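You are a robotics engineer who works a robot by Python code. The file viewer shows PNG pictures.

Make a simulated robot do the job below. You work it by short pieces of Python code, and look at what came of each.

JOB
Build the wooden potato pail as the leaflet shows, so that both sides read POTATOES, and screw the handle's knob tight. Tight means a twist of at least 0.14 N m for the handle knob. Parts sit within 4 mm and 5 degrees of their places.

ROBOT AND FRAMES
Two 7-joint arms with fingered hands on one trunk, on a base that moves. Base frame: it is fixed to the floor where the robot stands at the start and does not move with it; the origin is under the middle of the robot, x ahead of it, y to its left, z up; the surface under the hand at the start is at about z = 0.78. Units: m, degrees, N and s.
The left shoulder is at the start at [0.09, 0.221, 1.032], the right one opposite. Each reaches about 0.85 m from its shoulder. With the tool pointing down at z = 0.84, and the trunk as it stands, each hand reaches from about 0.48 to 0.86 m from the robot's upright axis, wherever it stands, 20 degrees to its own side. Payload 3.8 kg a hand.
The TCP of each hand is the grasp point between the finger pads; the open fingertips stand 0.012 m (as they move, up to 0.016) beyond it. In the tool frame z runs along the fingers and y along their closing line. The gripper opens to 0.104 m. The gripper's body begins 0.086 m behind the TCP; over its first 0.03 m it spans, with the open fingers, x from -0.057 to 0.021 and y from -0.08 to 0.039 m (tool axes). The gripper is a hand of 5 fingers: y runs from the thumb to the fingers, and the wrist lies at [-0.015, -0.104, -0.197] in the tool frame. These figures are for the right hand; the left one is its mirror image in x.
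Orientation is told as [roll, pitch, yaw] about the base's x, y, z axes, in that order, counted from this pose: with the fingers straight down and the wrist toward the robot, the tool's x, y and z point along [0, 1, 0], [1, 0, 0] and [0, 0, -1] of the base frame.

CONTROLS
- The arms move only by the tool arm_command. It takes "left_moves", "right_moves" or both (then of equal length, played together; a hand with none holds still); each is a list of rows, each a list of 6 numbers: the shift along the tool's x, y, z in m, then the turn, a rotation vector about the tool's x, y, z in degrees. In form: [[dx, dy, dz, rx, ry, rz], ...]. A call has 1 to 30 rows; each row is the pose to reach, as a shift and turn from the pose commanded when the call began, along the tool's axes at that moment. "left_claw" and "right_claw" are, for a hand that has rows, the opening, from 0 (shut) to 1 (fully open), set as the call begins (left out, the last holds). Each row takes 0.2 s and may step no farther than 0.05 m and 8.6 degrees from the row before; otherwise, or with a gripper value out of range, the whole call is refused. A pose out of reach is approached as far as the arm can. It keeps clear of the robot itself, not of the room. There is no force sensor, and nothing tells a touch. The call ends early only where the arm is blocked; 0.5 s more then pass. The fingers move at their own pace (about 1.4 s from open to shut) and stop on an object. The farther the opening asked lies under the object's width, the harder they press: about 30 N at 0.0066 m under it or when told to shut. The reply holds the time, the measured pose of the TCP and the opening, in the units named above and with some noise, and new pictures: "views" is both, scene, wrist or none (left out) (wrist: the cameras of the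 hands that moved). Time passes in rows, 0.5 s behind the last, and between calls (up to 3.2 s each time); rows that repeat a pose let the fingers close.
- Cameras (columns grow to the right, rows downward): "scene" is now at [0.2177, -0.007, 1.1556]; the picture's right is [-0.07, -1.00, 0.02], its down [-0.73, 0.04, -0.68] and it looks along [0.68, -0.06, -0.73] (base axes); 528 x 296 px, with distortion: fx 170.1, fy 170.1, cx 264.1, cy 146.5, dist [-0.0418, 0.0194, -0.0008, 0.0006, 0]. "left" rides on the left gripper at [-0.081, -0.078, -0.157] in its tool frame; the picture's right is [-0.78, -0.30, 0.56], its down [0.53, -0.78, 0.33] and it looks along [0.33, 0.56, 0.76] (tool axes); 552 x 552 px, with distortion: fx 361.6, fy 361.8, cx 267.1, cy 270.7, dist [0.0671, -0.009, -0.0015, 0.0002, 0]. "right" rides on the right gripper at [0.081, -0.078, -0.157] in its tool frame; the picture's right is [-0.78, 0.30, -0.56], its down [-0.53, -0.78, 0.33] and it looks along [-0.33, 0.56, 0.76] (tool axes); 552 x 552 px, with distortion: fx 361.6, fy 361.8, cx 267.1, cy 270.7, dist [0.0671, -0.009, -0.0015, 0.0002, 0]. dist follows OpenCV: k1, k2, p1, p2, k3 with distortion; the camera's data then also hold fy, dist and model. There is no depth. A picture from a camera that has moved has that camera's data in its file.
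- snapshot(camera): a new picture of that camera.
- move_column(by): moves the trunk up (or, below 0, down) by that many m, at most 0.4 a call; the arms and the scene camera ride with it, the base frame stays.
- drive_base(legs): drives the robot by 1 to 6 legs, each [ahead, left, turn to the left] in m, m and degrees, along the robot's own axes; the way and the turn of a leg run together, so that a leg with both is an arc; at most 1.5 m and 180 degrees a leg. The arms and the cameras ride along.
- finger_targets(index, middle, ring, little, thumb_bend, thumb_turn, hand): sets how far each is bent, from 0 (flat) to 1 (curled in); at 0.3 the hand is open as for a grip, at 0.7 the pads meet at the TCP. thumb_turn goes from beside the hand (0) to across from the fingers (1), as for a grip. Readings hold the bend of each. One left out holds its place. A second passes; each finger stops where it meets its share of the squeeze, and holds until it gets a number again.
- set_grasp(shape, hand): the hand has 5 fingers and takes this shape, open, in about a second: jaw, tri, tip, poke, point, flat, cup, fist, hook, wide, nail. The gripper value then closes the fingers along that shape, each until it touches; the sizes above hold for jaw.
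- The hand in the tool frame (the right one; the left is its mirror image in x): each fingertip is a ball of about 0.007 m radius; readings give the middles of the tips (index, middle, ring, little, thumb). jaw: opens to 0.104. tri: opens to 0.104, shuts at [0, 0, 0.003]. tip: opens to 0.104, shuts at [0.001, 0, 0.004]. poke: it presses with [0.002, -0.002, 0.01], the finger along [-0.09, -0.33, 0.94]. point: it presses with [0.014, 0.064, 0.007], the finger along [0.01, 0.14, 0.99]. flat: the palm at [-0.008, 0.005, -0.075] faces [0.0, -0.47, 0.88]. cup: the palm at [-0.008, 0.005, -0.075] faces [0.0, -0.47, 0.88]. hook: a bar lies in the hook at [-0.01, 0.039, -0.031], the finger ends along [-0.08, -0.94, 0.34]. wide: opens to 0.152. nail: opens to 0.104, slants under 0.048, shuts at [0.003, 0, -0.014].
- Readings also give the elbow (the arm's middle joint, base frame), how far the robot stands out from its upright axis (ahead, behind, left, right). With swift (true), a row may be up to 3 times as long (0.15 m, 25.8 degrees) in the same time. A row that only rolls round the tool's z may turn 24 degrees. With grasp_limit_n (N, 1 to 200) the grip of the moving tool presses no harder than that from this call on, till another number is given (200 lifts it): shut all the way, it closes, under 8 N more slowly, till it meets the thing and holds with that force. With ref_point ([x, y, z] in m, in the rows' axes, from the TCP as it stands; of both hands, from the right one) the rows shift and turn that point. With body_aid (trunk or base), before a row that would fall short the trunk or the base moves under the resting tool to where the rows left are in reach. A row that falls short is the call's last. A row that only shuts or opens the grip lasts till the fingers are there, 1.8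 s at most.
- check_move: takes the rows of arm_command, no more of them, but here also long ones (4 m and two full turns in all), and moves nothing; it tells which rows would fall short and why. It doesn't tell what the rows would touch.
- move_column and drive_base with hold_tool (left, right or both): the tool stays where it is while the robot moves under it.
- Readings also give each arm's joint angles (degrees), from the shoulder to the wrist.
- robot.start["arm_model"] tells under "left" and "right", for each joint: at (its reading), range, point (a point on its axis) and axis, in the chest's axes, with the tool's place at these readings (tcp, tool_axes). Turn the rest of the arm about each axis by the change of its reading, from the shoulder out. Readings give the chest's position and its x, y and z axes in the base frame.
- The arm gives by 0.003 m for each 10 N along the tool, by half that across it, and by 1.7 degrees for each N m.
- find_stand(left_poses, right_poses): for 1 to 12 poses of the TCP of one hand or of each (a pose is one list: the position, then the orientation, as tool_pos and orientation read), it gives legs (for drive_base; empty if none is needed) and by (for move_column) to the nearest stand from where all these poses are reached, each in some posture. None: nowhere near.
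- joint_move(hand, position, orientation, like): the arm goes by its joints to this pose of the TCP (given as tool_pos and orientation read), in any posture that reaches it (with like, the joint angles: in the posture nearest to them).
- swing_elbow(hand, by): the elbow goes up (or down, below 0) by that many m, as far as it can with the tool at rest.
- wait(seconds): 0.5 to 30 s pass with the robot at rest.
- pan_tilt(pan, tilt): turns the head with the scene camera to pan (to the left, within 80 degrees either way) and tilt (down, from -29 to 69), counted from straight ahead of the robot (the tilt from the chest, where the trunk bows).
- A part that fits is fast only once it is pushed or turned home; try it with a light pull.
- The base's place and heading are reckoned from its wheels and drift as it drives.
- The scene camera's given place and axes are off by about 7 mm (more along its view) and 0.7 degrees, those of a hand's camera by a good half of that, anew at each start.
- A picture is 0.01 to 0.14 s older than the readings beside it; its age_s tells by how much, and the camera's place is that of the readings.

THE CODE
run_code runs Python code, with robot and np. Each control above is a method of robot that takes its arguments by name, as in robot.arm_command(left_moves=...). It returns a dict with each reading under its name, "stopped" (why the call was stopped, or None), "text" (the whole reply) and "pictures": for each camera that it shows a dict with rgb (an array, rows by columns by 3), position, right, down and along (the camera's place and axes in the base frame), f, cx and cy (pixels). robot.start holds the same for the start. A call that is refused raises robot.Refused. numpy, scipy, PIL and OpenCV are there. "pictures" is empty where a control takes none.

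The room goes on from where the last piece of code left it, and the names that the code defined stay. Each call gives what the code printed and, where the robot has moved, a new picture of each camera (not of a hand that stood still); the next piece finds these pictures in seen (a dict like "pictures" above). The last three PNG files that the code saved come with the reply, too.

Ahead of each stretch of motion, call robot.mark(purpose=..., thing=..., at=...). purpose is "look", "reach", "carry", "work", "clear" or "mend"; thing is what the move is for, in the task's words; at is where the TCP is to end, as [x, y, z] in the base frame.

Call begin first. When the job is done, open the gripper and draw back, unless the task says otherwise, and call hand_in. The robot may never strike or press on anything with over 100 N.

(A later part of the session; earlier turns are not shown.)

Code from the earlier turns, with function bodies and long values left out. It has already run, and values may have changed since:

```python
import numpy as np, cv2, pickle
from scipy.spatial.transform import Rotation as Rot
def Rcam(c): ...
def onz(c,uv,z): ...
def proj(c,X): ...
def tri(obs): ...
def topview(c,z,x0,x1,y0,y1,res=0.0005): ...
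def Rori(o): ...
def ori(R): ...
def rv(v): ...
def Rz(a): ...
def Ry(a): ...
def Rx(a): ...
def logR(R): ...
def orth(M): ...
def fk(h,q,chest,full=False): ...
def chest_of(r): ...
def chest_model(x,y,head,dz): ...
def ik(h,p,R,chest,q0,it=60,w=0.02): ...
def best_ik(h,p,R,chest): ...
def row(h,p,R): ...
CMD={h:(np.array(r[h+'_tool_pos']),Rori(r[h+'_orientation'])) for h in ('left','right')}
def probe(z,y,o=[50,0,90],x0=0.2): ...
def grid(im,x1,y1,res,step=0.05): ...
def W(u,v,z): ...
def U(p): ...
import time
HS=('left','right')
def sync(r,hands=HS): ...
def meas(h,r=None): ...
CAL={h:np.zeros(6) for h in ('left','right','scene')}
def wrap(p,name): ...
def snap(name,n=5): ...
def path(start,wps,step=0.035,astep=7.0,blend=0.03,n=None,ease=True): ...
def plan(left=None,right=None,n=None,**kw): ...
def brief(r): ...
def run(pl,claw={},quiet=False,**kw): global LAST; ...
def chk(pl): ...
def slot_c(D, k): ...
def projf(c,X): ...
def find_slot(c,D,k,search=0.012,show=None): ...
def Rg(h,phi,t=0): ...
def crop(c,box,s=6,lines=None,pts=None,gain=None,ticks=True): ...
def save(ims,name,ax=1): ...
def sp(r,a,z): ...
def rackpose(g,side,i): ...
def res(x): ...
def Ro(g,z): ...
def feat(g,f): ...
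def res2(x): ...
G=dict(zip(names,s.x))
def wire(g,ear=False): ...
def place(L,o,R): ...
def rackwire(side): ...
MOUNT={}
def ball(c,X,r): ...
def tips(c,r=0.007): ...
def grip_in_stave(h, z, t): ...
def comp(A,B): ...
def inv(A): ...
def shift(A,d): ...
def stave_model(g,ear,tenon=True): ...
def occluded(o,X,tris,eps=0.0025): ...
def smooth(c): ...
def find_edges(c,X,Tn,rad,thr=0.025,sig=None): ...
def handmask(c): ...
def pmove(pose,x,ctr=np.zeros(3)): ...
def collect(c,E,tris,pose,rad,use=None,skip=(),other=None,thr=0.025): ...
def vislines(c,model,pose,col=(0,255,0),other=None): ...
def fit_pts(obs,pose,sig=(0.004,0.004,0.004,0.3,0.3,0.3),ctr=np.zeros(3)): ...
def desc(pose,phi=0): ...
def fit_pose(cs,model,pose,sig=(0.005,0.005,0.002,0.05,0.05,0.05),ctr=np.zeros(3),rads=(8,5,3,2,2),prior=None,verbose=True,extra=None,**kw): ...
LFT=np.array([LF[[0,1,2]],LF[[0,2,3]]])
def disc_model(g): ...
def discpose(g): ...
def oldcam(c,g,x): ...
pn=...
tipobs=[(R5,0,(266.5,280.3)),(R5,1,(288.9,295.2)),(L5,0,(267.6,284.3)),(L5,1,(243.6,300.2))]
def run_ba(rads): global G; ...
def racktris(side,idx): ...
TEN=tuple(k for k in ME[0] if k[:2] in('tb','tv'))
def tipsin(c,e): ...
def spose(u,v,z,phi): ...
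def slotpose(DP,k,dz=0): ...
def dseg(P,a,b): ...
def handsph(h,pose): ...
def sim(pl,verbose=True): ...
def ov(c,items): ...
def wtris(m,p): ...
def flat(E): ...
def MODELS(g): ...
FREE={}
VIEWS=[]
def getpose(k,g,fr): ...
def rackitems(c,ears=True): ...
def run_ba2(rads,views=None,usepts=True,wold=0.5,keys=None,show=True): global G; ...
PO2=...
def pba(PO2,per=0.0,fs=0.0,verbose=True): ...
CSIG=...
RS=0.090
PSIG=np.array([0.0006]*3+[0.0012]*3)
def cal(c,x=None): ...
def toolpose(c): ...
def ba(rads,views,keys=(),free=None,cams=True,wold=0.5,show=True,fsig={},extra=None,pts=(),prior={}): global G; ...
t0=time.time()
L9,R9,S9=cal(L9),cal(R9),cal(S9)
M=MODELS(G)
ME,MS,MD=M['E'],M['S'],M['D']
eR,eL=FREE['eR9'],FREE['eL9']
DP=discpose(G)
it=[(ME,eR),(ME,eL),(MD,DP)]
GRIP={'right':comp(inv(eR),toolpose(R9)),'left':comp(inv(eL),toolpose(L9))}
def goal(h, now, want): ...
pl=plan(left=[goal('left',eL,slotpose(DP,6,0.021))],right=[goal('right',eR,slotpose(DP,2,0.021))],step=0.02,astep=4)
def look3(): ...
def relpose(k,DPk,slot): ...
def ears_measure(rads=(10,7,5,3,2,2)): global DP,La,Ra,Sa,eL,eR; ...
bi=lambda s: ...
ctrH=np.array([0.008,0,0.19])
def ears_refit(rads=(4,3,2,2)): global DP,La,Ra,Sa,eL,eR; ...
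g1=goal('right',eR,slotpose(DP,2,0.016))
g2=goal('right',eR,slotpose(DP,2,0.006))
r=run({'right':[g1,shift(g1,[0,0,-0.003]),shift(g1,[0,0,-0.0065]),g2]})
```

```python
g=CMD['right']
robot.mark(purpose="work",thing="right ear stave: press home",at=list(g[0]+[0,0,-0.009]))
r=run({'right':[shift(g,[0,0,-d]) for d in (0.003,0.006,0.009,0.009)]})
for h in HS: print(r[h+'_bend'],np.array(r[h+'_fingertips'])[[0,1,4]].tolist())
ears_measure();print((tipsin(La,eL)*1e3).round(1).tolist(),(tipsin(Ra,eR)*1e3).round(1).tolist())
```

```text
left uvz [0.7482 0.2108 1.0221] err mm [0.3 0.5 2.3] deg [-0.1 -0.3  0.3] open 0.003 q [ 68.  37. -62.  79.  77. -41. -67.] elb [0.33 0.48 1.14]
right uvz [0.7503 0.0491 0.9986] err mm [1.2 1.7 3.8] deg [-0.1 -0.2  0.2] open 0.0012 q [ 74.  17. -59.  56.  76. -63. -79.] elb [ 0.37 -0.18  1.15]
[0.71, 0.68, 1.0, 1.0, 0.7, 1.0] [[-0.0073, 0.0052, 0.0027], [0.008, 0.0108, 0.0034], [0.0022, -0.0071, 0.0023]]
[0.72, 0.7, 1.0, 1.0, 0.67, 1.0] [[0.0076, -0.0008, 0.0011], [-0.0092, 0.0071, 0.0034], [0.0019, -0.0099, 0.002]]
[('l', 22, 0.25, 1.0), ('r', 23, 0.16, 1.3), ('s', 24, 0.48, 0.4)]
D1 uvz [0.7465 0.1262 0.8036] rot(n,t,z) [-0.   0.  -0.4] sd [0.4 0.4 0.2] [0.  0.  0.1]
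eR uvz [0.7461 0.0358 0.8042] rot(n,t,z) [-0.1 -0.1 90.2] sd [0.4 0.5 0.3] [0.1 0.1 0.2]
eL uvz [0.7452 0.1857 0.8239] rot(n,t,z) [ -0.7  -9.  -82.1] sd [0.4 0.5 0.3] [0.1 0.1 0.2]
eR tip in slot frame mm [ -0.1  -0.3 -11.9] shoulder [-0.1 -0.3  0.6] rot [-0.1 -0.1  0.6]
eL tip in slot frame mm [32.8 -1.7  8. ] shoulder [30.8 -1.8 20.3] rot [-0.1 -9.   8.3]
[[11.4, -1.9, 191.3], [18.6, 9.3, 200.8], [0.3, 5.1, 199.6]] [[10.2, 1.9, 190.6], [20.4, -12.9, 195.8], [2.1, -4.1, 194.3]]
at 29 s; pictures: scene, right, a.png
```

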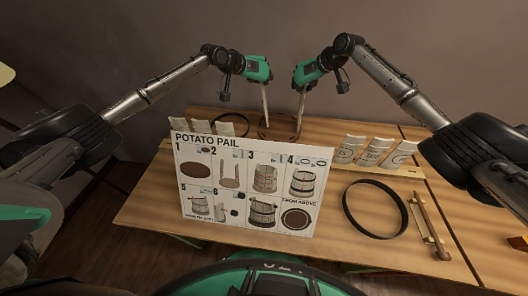

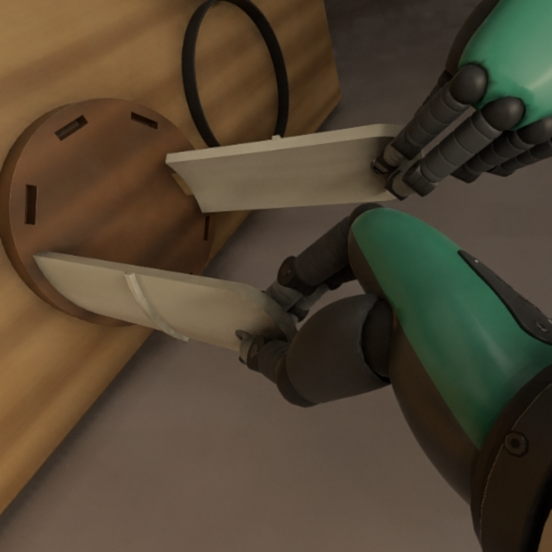

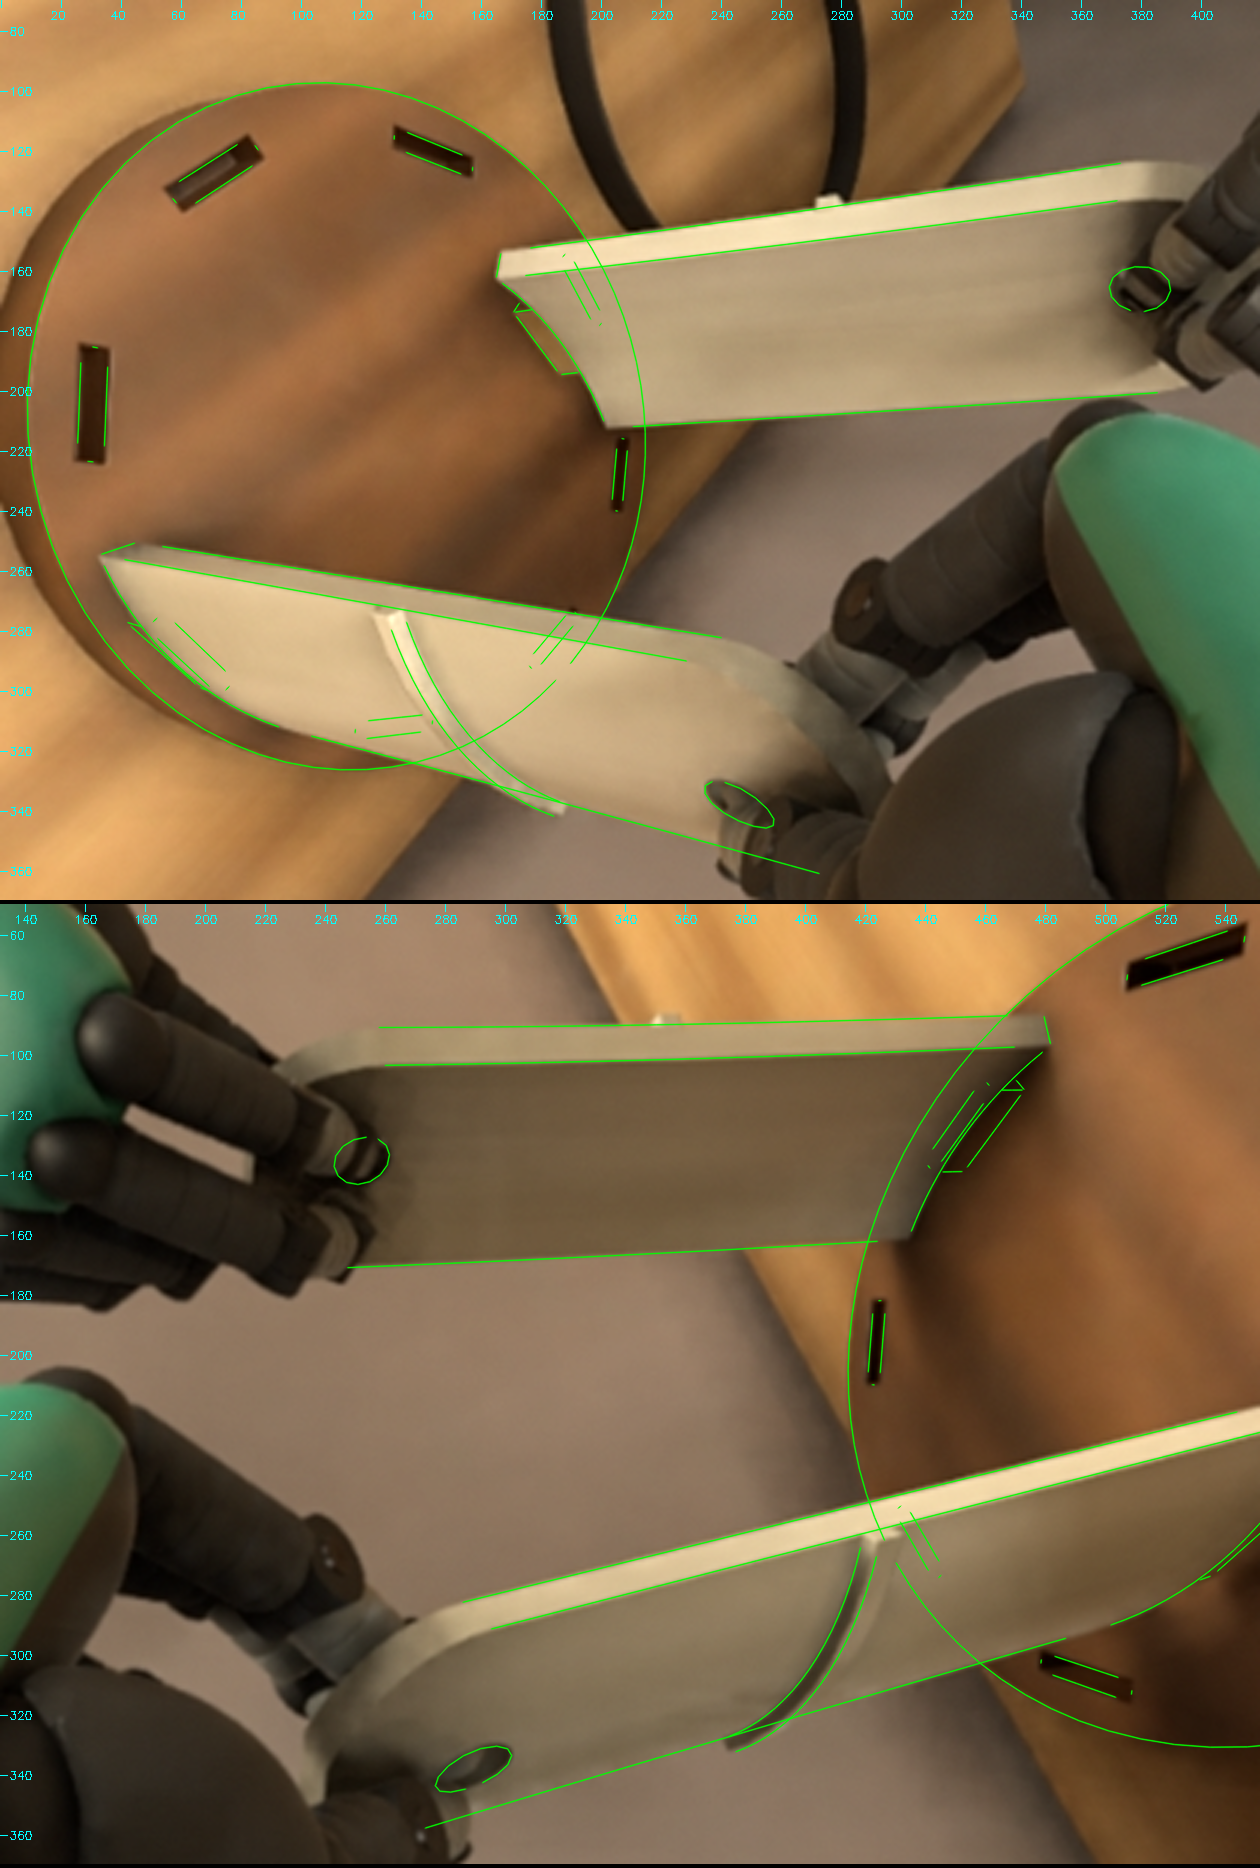

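```python
pl=plan(left=[goal('left',eL,slotpose(DP,6,0.019))],step=0.01,astep=2.5)
sim(pl)
robot.mark(purpose="carry",thing="left ear stave",at=list(pl['left'][-1][0]))
r=run(pl)
ears_measure();print((tipsin(La,eL)*1e3).round(1).tolist())
```

```text
left 7 rows; ik err 0.0001 q [ 72.  33. -64.  73.  81. -49. -80.] elbow [0.34 0.46 1.15] {'upper': (0.116, 6), 'fore': (0.073, 0), 'hand': (0.091, 0), 'wall': (0.102, 6)}
hand-hand 0.043
left uvz [0.7496 0.2098 1.0204] err mm [-1.1  0.1  0.5] deg [ 0.  -0.1 -0.1] open 0.0032 q [ 72.  34. -64.  74.  81. -49. -80.] elb [0.34 0.47 1.15]
right uvz [0.7504 0.0492 0.9986] err mm [1.2 1.8 3.8] deg [-0.1 -0.2  0.2] open 0.0012 q [ 74.  17. -59.  56.  76. -63. -79.] elb [ 0.37 -0.18  1.15]
[('l', 25, 0.19, 0.4), ('r', 26, 0.2, 0.3), ('s', 27, 0.49, 0.1)]
D1 uvz [0.7467 0.1262 0.8036] rot(n,t,z) [-0.   0.  -0.3] sd [0.4 0.4 0.2] [0.  0.  0.1]
eR uvz [0.7464 0.0358 0.804 ] rot(n,t,z) [-0.1  0.  90.3] sd [0.4 0.5 0.3] [0.1 0.1 0.2]
eL uvz [0.7436 0.2099 0.8198] rot(n,t,z) [ -1.2  -1.6 -89.8] sd [0.5 0.5 0.4] [0.1 0.1 0.2]
eR tip in slot frame mm [ -0.1  -0.2 -12.1] shoulder [-0.1 -0.2  0.4] rot [-0.1  0.   0.6]
eL tip in slot frame mm [ 7.  -3.8  3.6] shoulder [ 6.7 -3.5 16.2] rot [-1.1 -1.6  0.5]
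[[9.9, -2.9, 194.5], [17.4, 8.2, 204.8], [-0.8, 2.8, 201.7]]
at 31 s; pictures: scene, left, a.png
```

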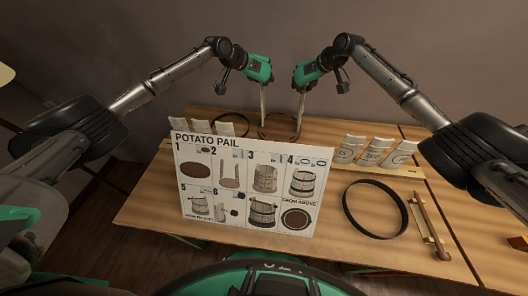

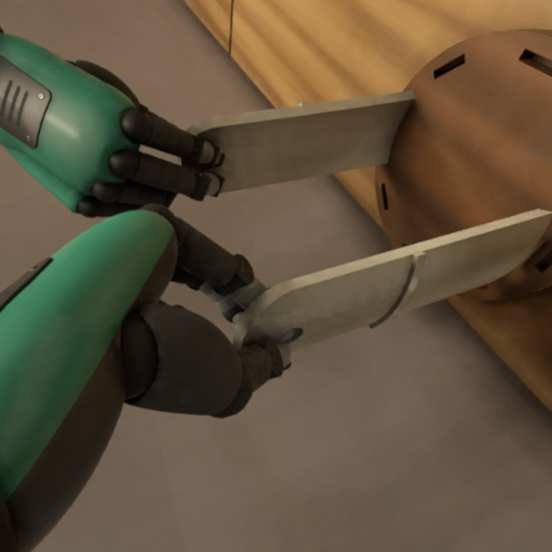

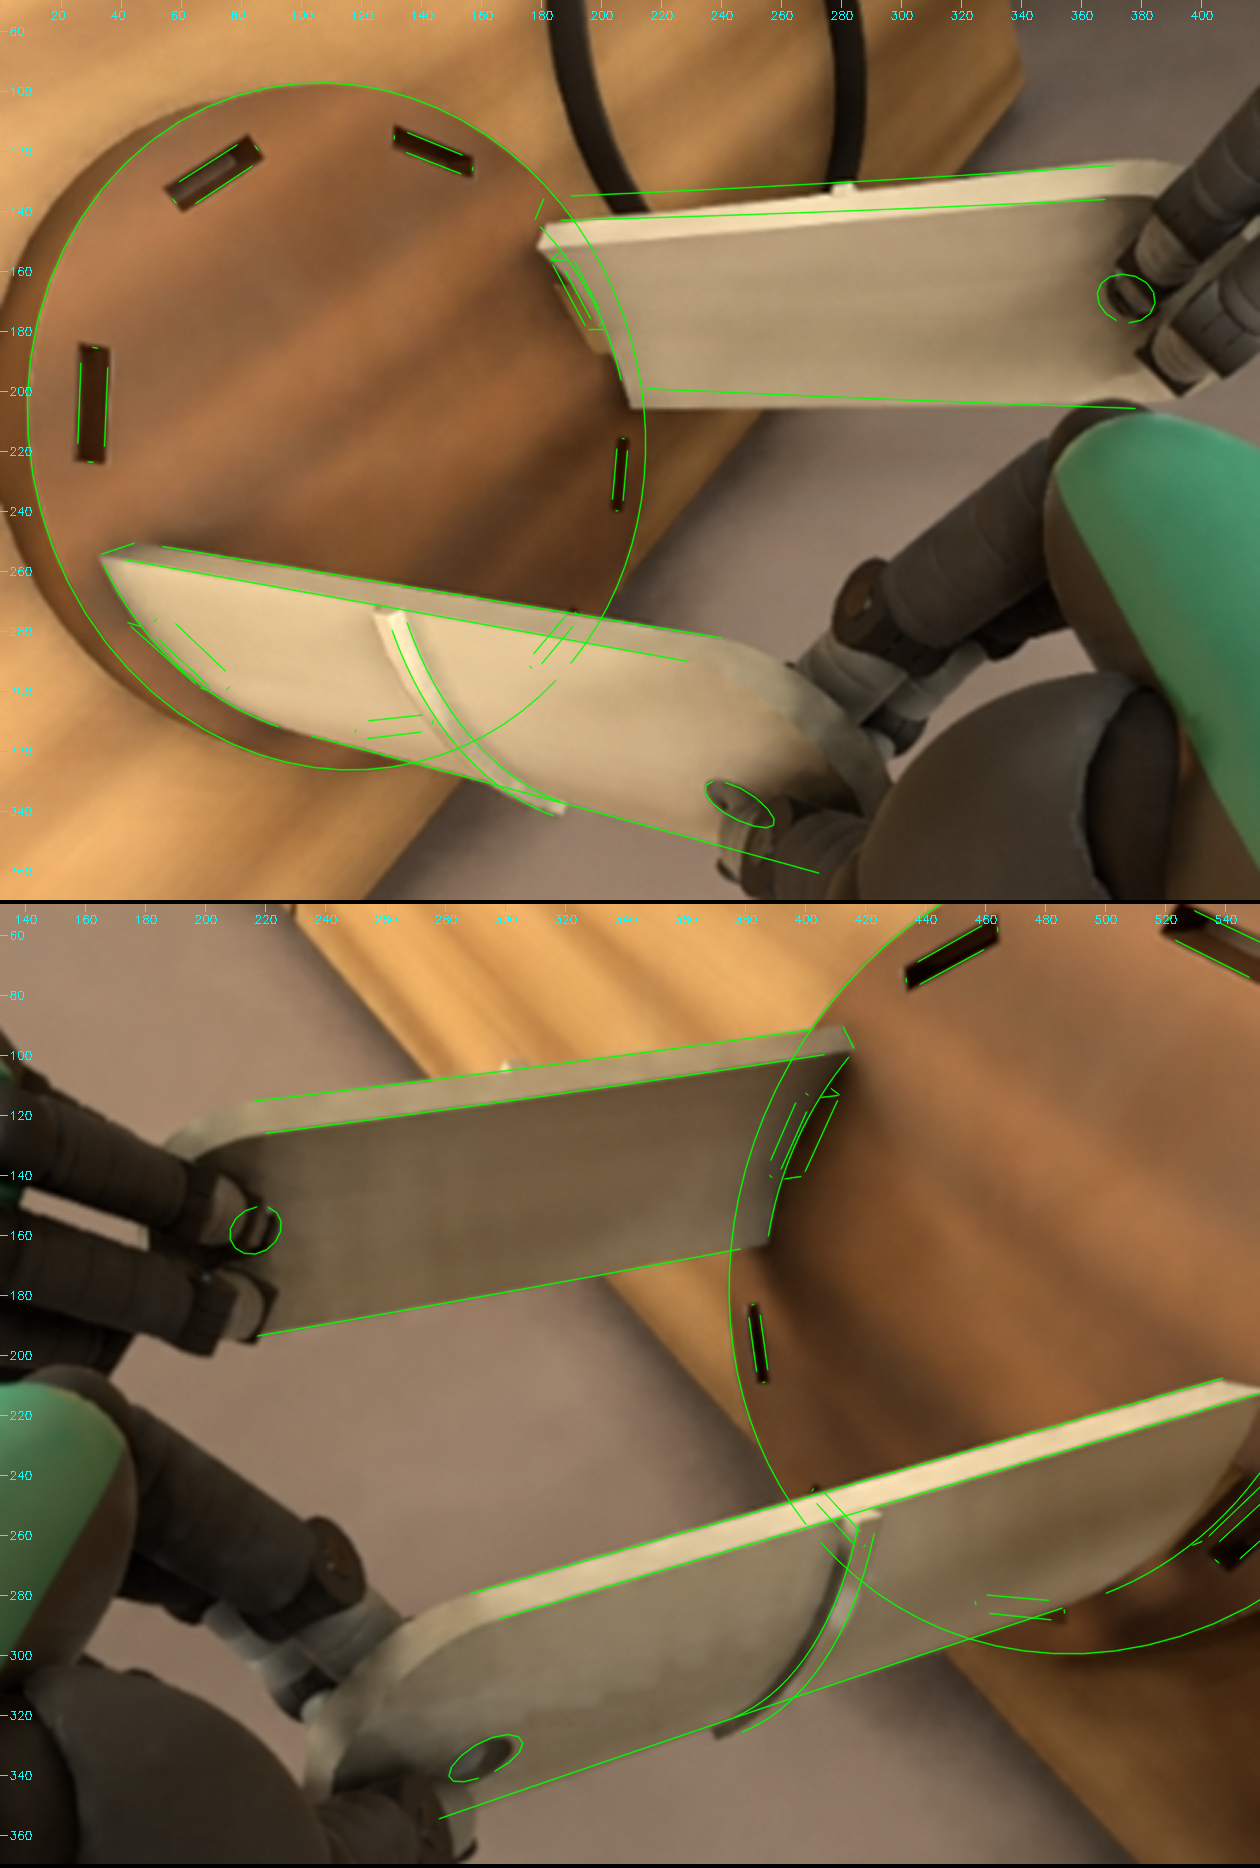

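```python
def gradimg(c,s):
    k='gr%g'%s
    if k not in c:
        im=cv2.GaussianBlur(np.log(c['rgb'].astype(np.float32)+25),(0,0),s);c[k]=np.concatenate([cv2.Sobel(im,cv2.CV_32F,1,0)/8,cv2.Sobel(im,cv2.CV_32F,0,1)/8],2)*s
    return c[k]
def search(cs,model,pose,ctr,sig,other=None,skip=(),N=1500,use=None,seed=0,prior_w=0.01):
    E,tris=model;keys=[k for k in E if k not in skip and (use is None or k in use)];rng=np.random.default_rng(seed);sig=np.array(sig)
    X=np.vstack([E[k] for k in keys]);Tn=np.vstack([np.gradient(E[k],axis=0) for k in keys]);Tn/=np.linalg.norm(Tn,axis=1,keepdims=True);V=[]
    for c in cs:
        v=~occluded(pose[1].T@(np.array(c['position'])-pose[0]),X,tris) if tris is not None else np.ones(len(X),bool)
        if other is not None:v&=~occluded(np.array(c['position']),X@pose[1].T+pose[0],other)
        V.append(v)
    def score(xs,s):
        R=pose[1]@Rot.from_rotvec(xs[:,3:]).as_matrix();o=pose[0]+(xs[:,:3]+ctr)@pose[1].T-R@ctr;tot=np.zeros(len(xs))
        for c,v in zip(cs,V):
            if v.sum()==0:continue
            Xw=np.einsum('nij,pj->npi',R,X[v])+o[:,None];uv=projf(c,Xw);t=projf(c,Xw+1e-4*np.einsum('nij,pj->npi',R,Tn[v]))-uv;t/=np.linalg.norm(t,axis=2,keepdims=True)+1e-12
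            g=gradimg(c,s);H,Wd=g.shape[:2];ok=(uv[...,0]>1)&(uv[...,0]<Wd-2)&(uv[...,1]>1)&(uv[...,1]<H-2);ui=np.where(ok[...,None],np.round(uv),0).astype(int);gg=g[ui[...,1],ui[...,0]]
            ok&=~handmask(c)[ui[...,1],ui[...,0]]
            a=np.linalg.norm(gg[...,:3]*t[...,1:2]-gg[...,3:]*t[...,0:1],axis=2);b=np.linalg.norm(gg[...,:3]*t[...,0:1]+gg[...,3:]*t[...,1:2],axis=2)
            tot+=(np.clip(a-b,0,0.09)/0.09*ok).sum(1)*(0.4 if c['name']=='scene' else 1)
        return tot/sum(v.sum() for v in V)-prior_w*((xs/sig)**2).sum(1)/2
    xs=rng.normal(size=(N,6))*sig;xs[0]=0
    for s,sh in ((4,0.35),(3,0.22),(2,0.12),(1.5,0.07),(1,0.04),(1,0.02)):
        sc=score(xs,s);top=xs[np.argsort(-sc)[:40]];xs=np.vstack([top,top[rng.integers(0,40,N)]+rng.normal(size=(N,6))*sig*sh*rng.random((N,1))])
    sc=score(xs,1);return pmove(pose,xs[sc.argmax()],ctr)
def ears_measure():
    global La,Ra,Sa
    La,Ra,Sa=look3()
    FREE['eR']=comp(toolpose(Ra),inv(GRIP['right']));FREE['eL']=comp(toolpose(La),inv(GRIP['left']))
    FREE['eL']=search([La,Ra],ME,FREE['eL'],ctrH,[0.002,0.002,0.003,0.05,0.06,0.05],other=wtris(ME,FREE['eR']),skip=TEN);ears_refit()
FREE['eL']=search([La,Ra],ME,FREE['eL'],ctrH,[0.002,0.002,0.003,0.05,0.06,0.05],other=wtris(ME,FREE['eR']),skip=TEN);ears_refit();print((tipsin(La,eL)*1e3).round(1).tolist())
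```

```text
[('l', 25, 0.24, 1.4), ('r', 26, 0.16, 1.1), ('s', 27, 0.38, 0.4)]
D1 uvz [0.7466 0.1265 0.8037] rot(n,t,z) [-0.   0.  -0.3] sd [0.4 0.4 0.2] [0.  0.  0.1]
eR uvz [0.7463 0.0361 0.8041] rot(n,t,z) [-0.  -0.  90.3] sd [0.4 0.5 0.3] [0.1 0.1 0.2]
eL uvz [0.7502 0.206  0.8216] rot(n,t,z) [  1.1  -3.1 -89. ] sd [0.4 0.5 0.3] [0.1 0.1 0.1]
eR tip in slot frame mm [ -0.1  -0.2 -12.1] shoulder [-0.1 -0.2  0.4] rot [-0.  -0.   0.6]
eL tip in slot frame mm [11.5  3.4  5.4] shoulder [10.8  3.1 17.9] rot [ 1.1 -3.   1.4]
[[10.7, -2.0, 192.1], [18.6, 9.4, 201.8], [0.2, 4.1, 199.3]]
at 31 s; pictures: a.png
```

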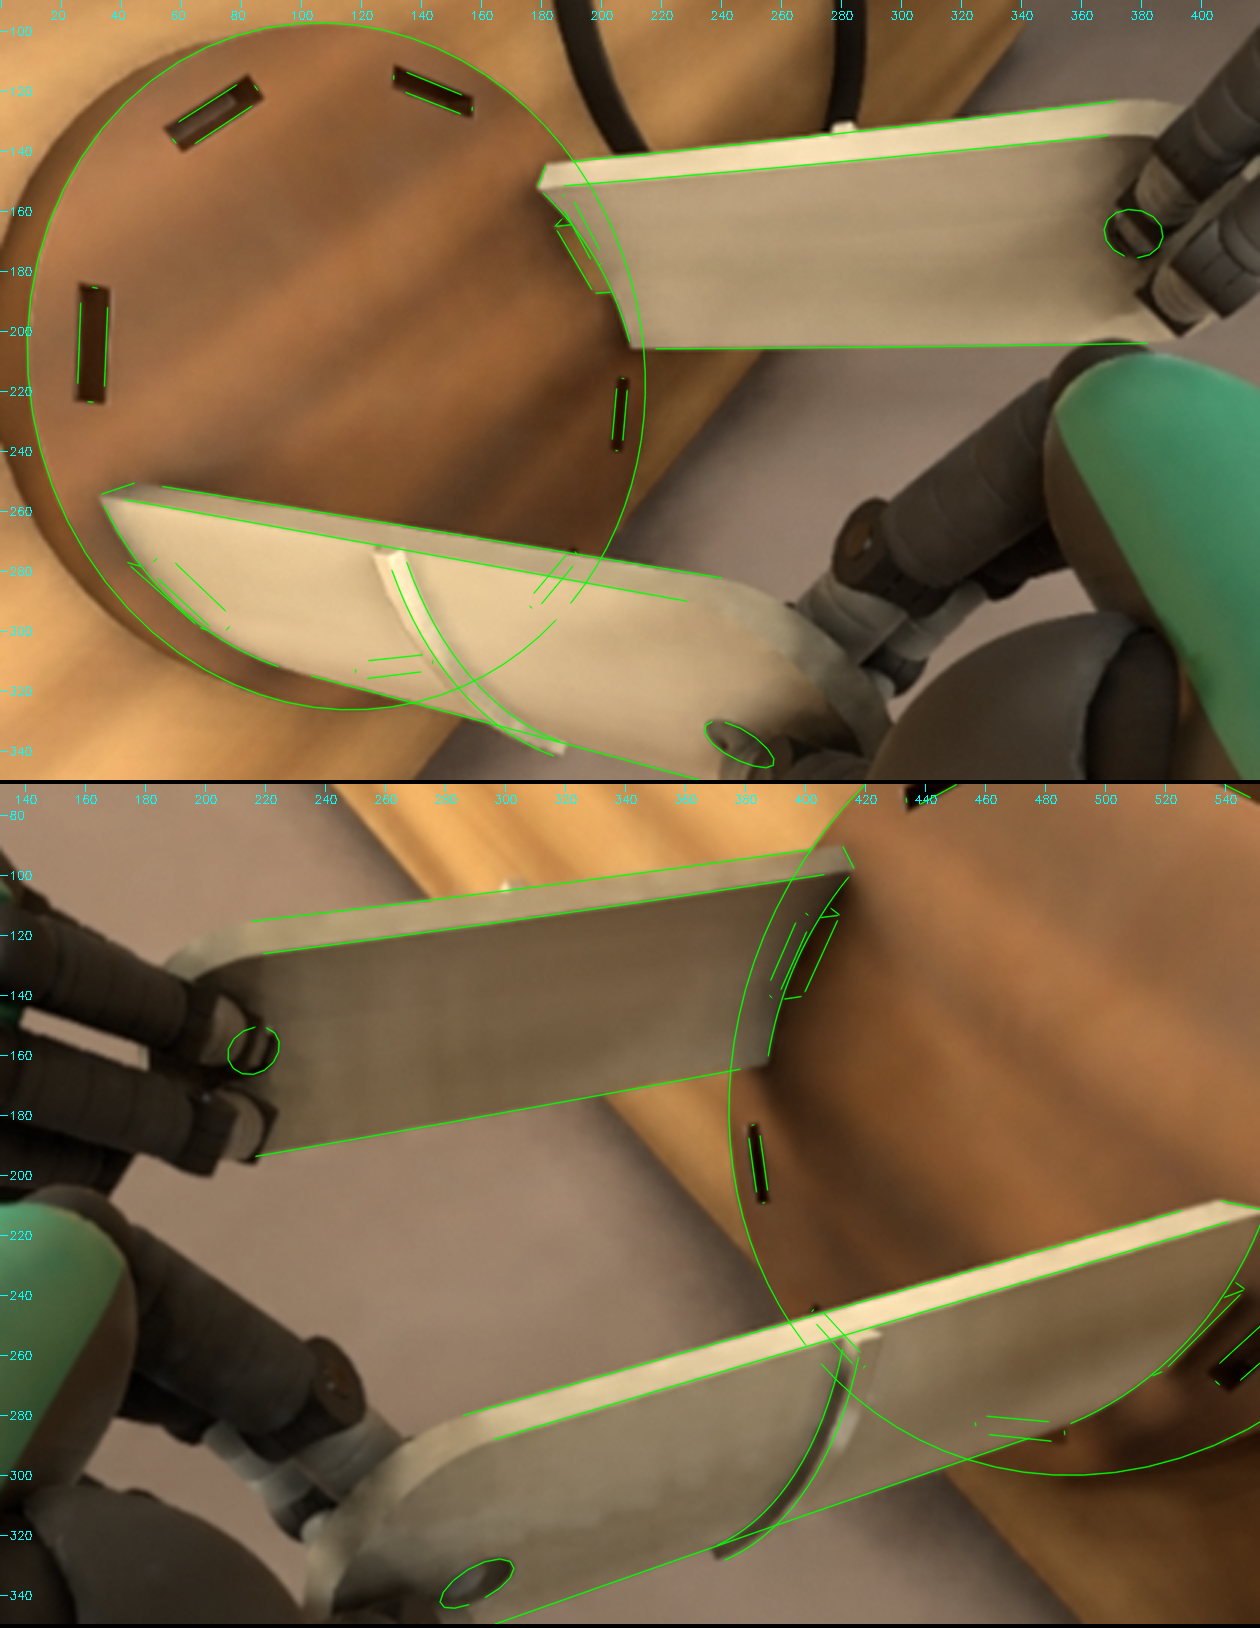

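```python
def tip_to(h,e,s,z):
    tip=e[0]+e[1]@[0,0,-G['tl']];return shift(CMD[h],s[0]+s[1]@[0,0,z]-tip)
g=tip_to('left',eL,slotpose(DP,6),0.0035)
robot.mark(purpose="carry",thing="left ear stave",at=list(g[0]))
r=run(plan(left=[g],step=0.005))
ears_measure()
```

```text
left uvz [0.7474 0.2216 1.0194] err mm [0.  0.5 1.4] deg [-0.1 -0.1  0. ] open 0.0032 q [ 71.  35. -63.  75.  82. -49. -81.] elb [0.34 0.47 1.15]
right uvz [0.7505 0.0493 0.9984] err mm [1.3 1.9 3.6] deg [-0.1 -0.2  0.2] open 0.0018 q [ 74.  17. -59.  56.  76. -63. -79.] elb [ 0.38 -0.18  1.15]
[('l', 28, 0.25, 0.7), ('r', 29, 0.18, 1.0), ('s', 30, 0.35, 0.1)]
D1 uvz [0.7466 0.1268 0.8037] rot(n,t,z) [-0.   0.  -0.4] sd [0.4 0.4 0.2] [0.  0.  0.1]
eR uvz [0.7461 0.0362 0.8043] rot(n,t,z) [-0.   0.1 89.8] sd [0.4 0.5 0.3] [0.1 0.1 0.2]
eL uvz [0.7486 0.2189 0.819 ] rot(n,t,z) [  1.   -3.  -89.1] sd [0.4 0.5 0.3] [0.1 0.1 0.1]
eR tip in slot frame mm [ -0.3  -0.1 -11.9] shoulder [-0.3 -0.1  0.6] rot [-0.1  0.1  0.1]
eL tip in slot frame mm [-1.1  1.5  2.9] shoulder [-1.7  1.3 15.4] rot [ 1.  -2.9  1.3]
at 32 s; pictures: scene, left, a.png
```

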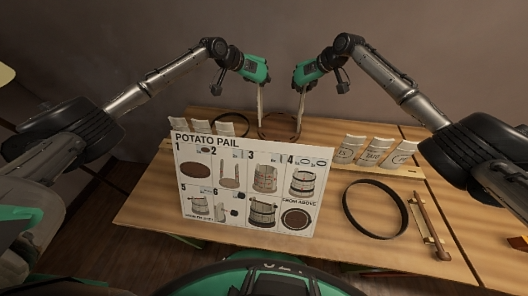

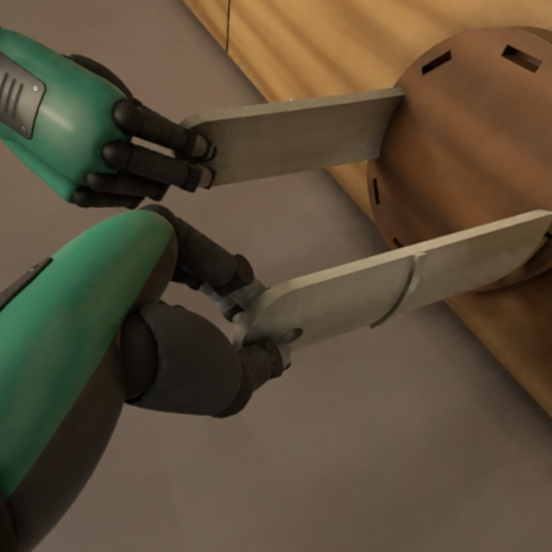

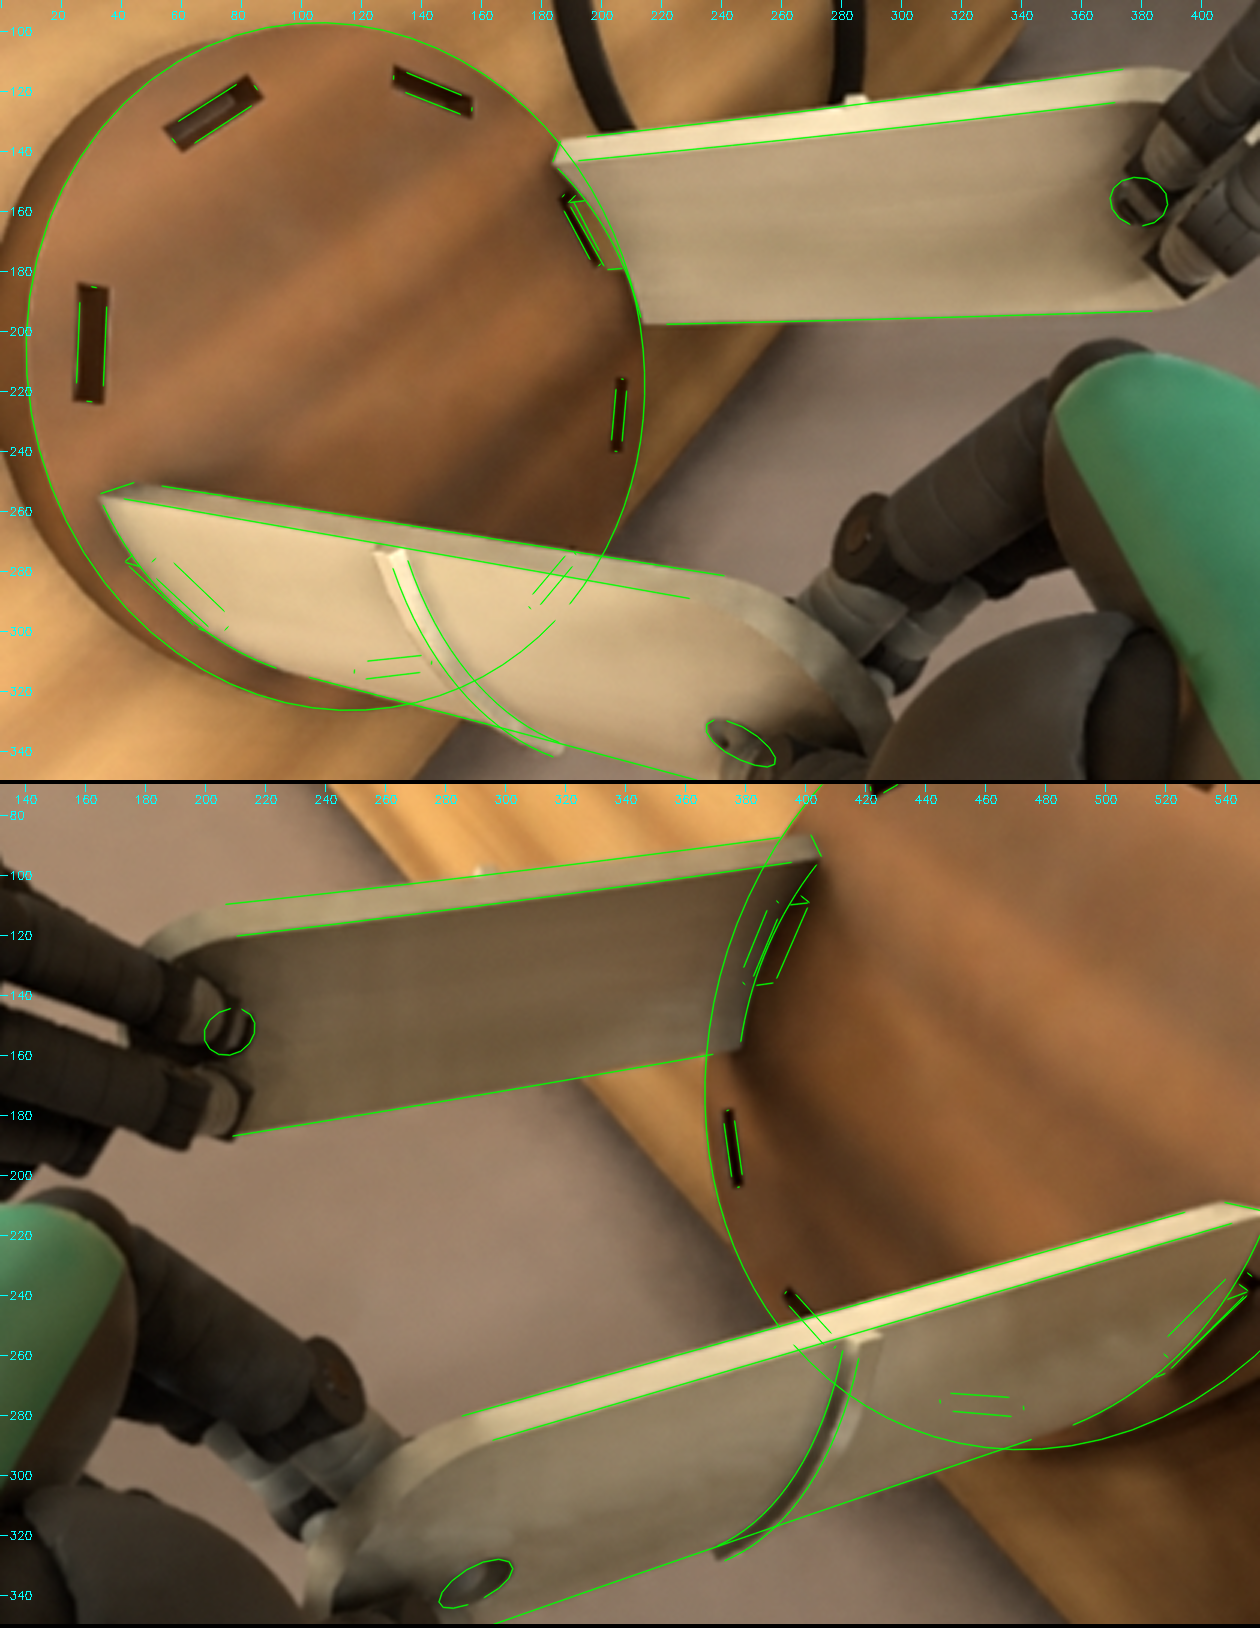

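```python
s6=slotpose(DP,6)
g1=tip_to('left',eL,s6,0.002);g2=tip_to('left',eL,s6,-0.003);g3=goal('left',eL,slotpose(DP,6,0.004))
rows=[g1,shift(g1,[0,0,-0.002]),g2]+path(g2,[g3],step=0.004,astep=1.2)
robot.mark(purpose="carry",thing="left ear stave",at=list(g3[0]))
r=run({'left':rows})
ears_measure()
```

```text
left uvz [0.748  0.2086 1.0081] err mm [-1.4 -0.5  1.6] deg [-0.1 -0.   0.2] open 0.0032 q [ 72.  32. -64.  72.  80. -51. -81.] elb [0.34 0.46 1.15]
right uvz [0.7504 0.0492 0.9984] err mm [1.2 1.8 3.6] deg [-0.1 -0.2  0.2] open 0.0018 q [ 74.  17. -59.  56.  76. -63. -79.] elb [ 0.37 -0.18  1.15]
[('l', 31, 0.28, 1.0), ('r', 32, 0.19, 1.3), ('s', 33, 0.4, 0.2)]
D1 uvz [0.7472 0.1266 0.8036] rot(n,t,z) [-0.   0.  -0.4] sd [0.4 0.4 0.2] [0.  0.  0.1]
eR uvz [0.7466 0.0359 0.804 ] rot(n,t,z) [-0.   0.1 89.5] sd [0.4 0.5 0.3] [0.1 0.1 0.2]
eL uvz [0.7475 0.217  0.8086] rot(n,t,z) [  0.    0.2 -90.3] sd [0.4 0.5 0.3] [0.1 0.1 0.1]
eR tip in slot frame mm [ -0.4  -0.1 -12.1] shoulder [-0.4 -0.1  0.4] rot [-0.   0.1 -0.1]
eL tip in slot frame mm [-0.1 -0.4 -7.6] shoulder [-0.  -0.4  4.9] rot [0.  0.2 0.1]
at 34 s; pictures: scene, left, a.png
```

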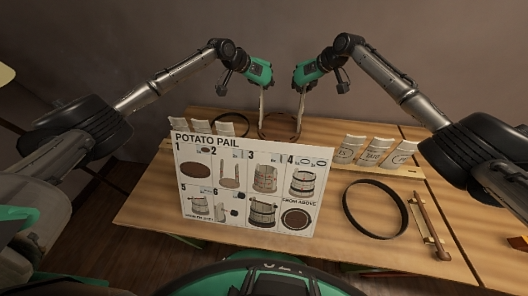

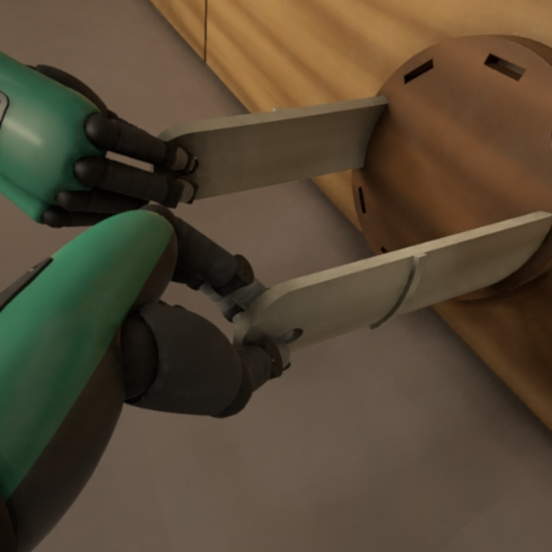

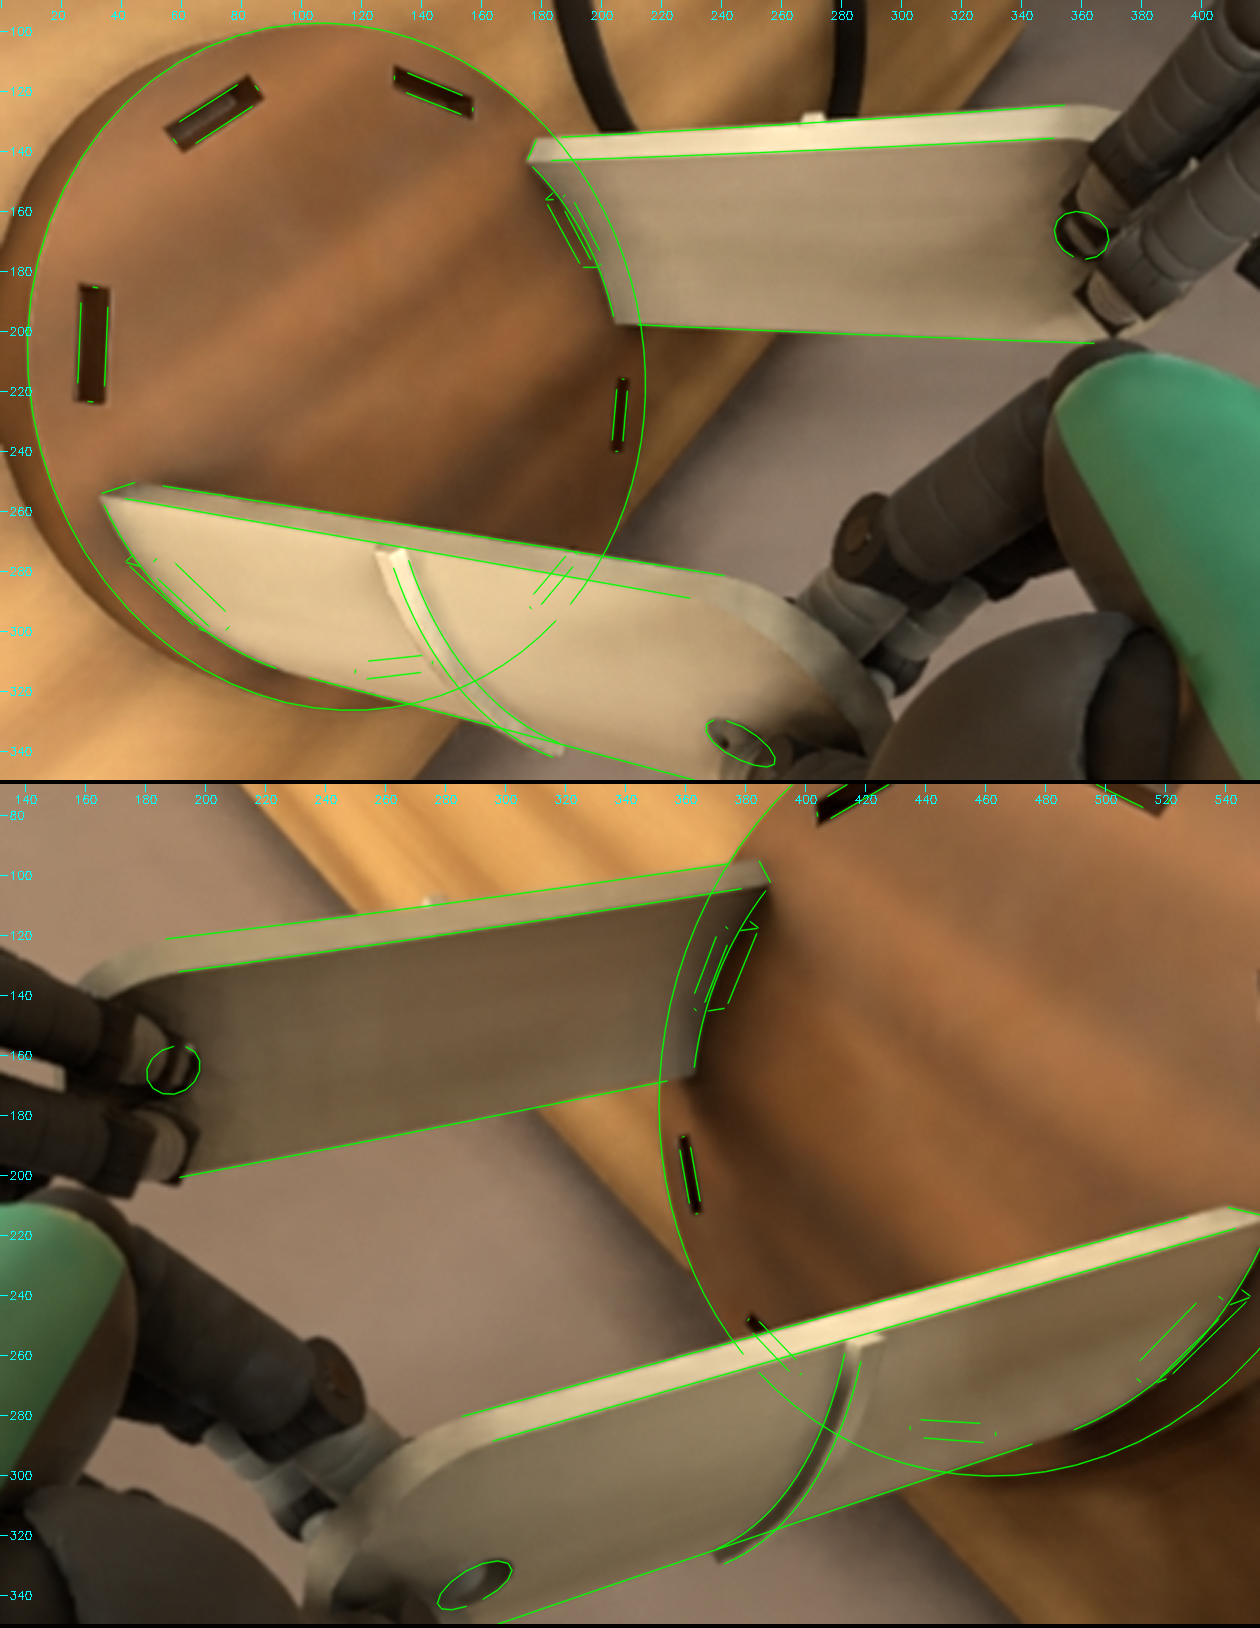

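```python
HOME={'left':shift(CMD['left'],[0,0,-0.0045]),'right':shift(CMD['right'],[0,0,0.005])}
robot.mark(purpose="work",thing="both ear staves: press home",at=list(HOME['left'][0]-[0,0,0.008]))
r=run({'left':[shift(HOME['left'],[0,0,d]) for d in (0.001,-0.002,-0.005,-0.008,-0.008)],'right':[shift(HOME['right'],[0,0,d]) for d in (-0.005,-0.006,-0.007,-0.008,-0.008)]})
ears_measure()
```

```text
left uvz [0.749  0.2068 1.003 ] err mm [-0.5 -2.3  9. ] deg [-0.5 -0.6  0.3] open 0.003 q [ 71.  32. -64.  72.  80. -49. -82.] elb [0.35 0.46 1.15]
right uvz [0.749  0.0476 0.999 ] err mm [-0.1  0.2  7.2] deg [ 0.1 -0.1 -0.1] open 0.0016 q [ 74.  17. -59.  56.  76. -63. -79.] elb [ 0.37 -0.18  1.15]
[('l', 34, 0.25, 0.5), ('r', 35, 0.17, 0.8), ('s', 36, 0.42, 0.2)]
D1 uvz [0.7467 0.1269 0.8036] rot(n,t,z) [-0.   0.  -0.6] sd [0.4 0.4 0.2] [0.  0.  0.1]
eR uvz [0.7458 0.0362 0.8042] rot(n,t,z) [-0.2 -0.1 89.4] sd [0.4 0.5 0.3] [0.1 0.1 0.2]
eL uvz [0.7472 0.2171 0.8041] rot(n,t,z) [ -0.    0.5 -90.5] sd [0.4 0.5 0.3] [0.1 0.1 0.1]
eR tip in slot frame mm [ -0.3  -0.  -11.9] shoulder [-0.4  0.   0.6] rot [-0.2 -0.1 -0.1]
eL tip in slot frame mm [ -0.   -0.3 -12. ] shoulder [ 0.1 -0.3  0.5] rot [-0.   0.5  0.1]
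at 36 s; pictures: scene, left, a.png
```

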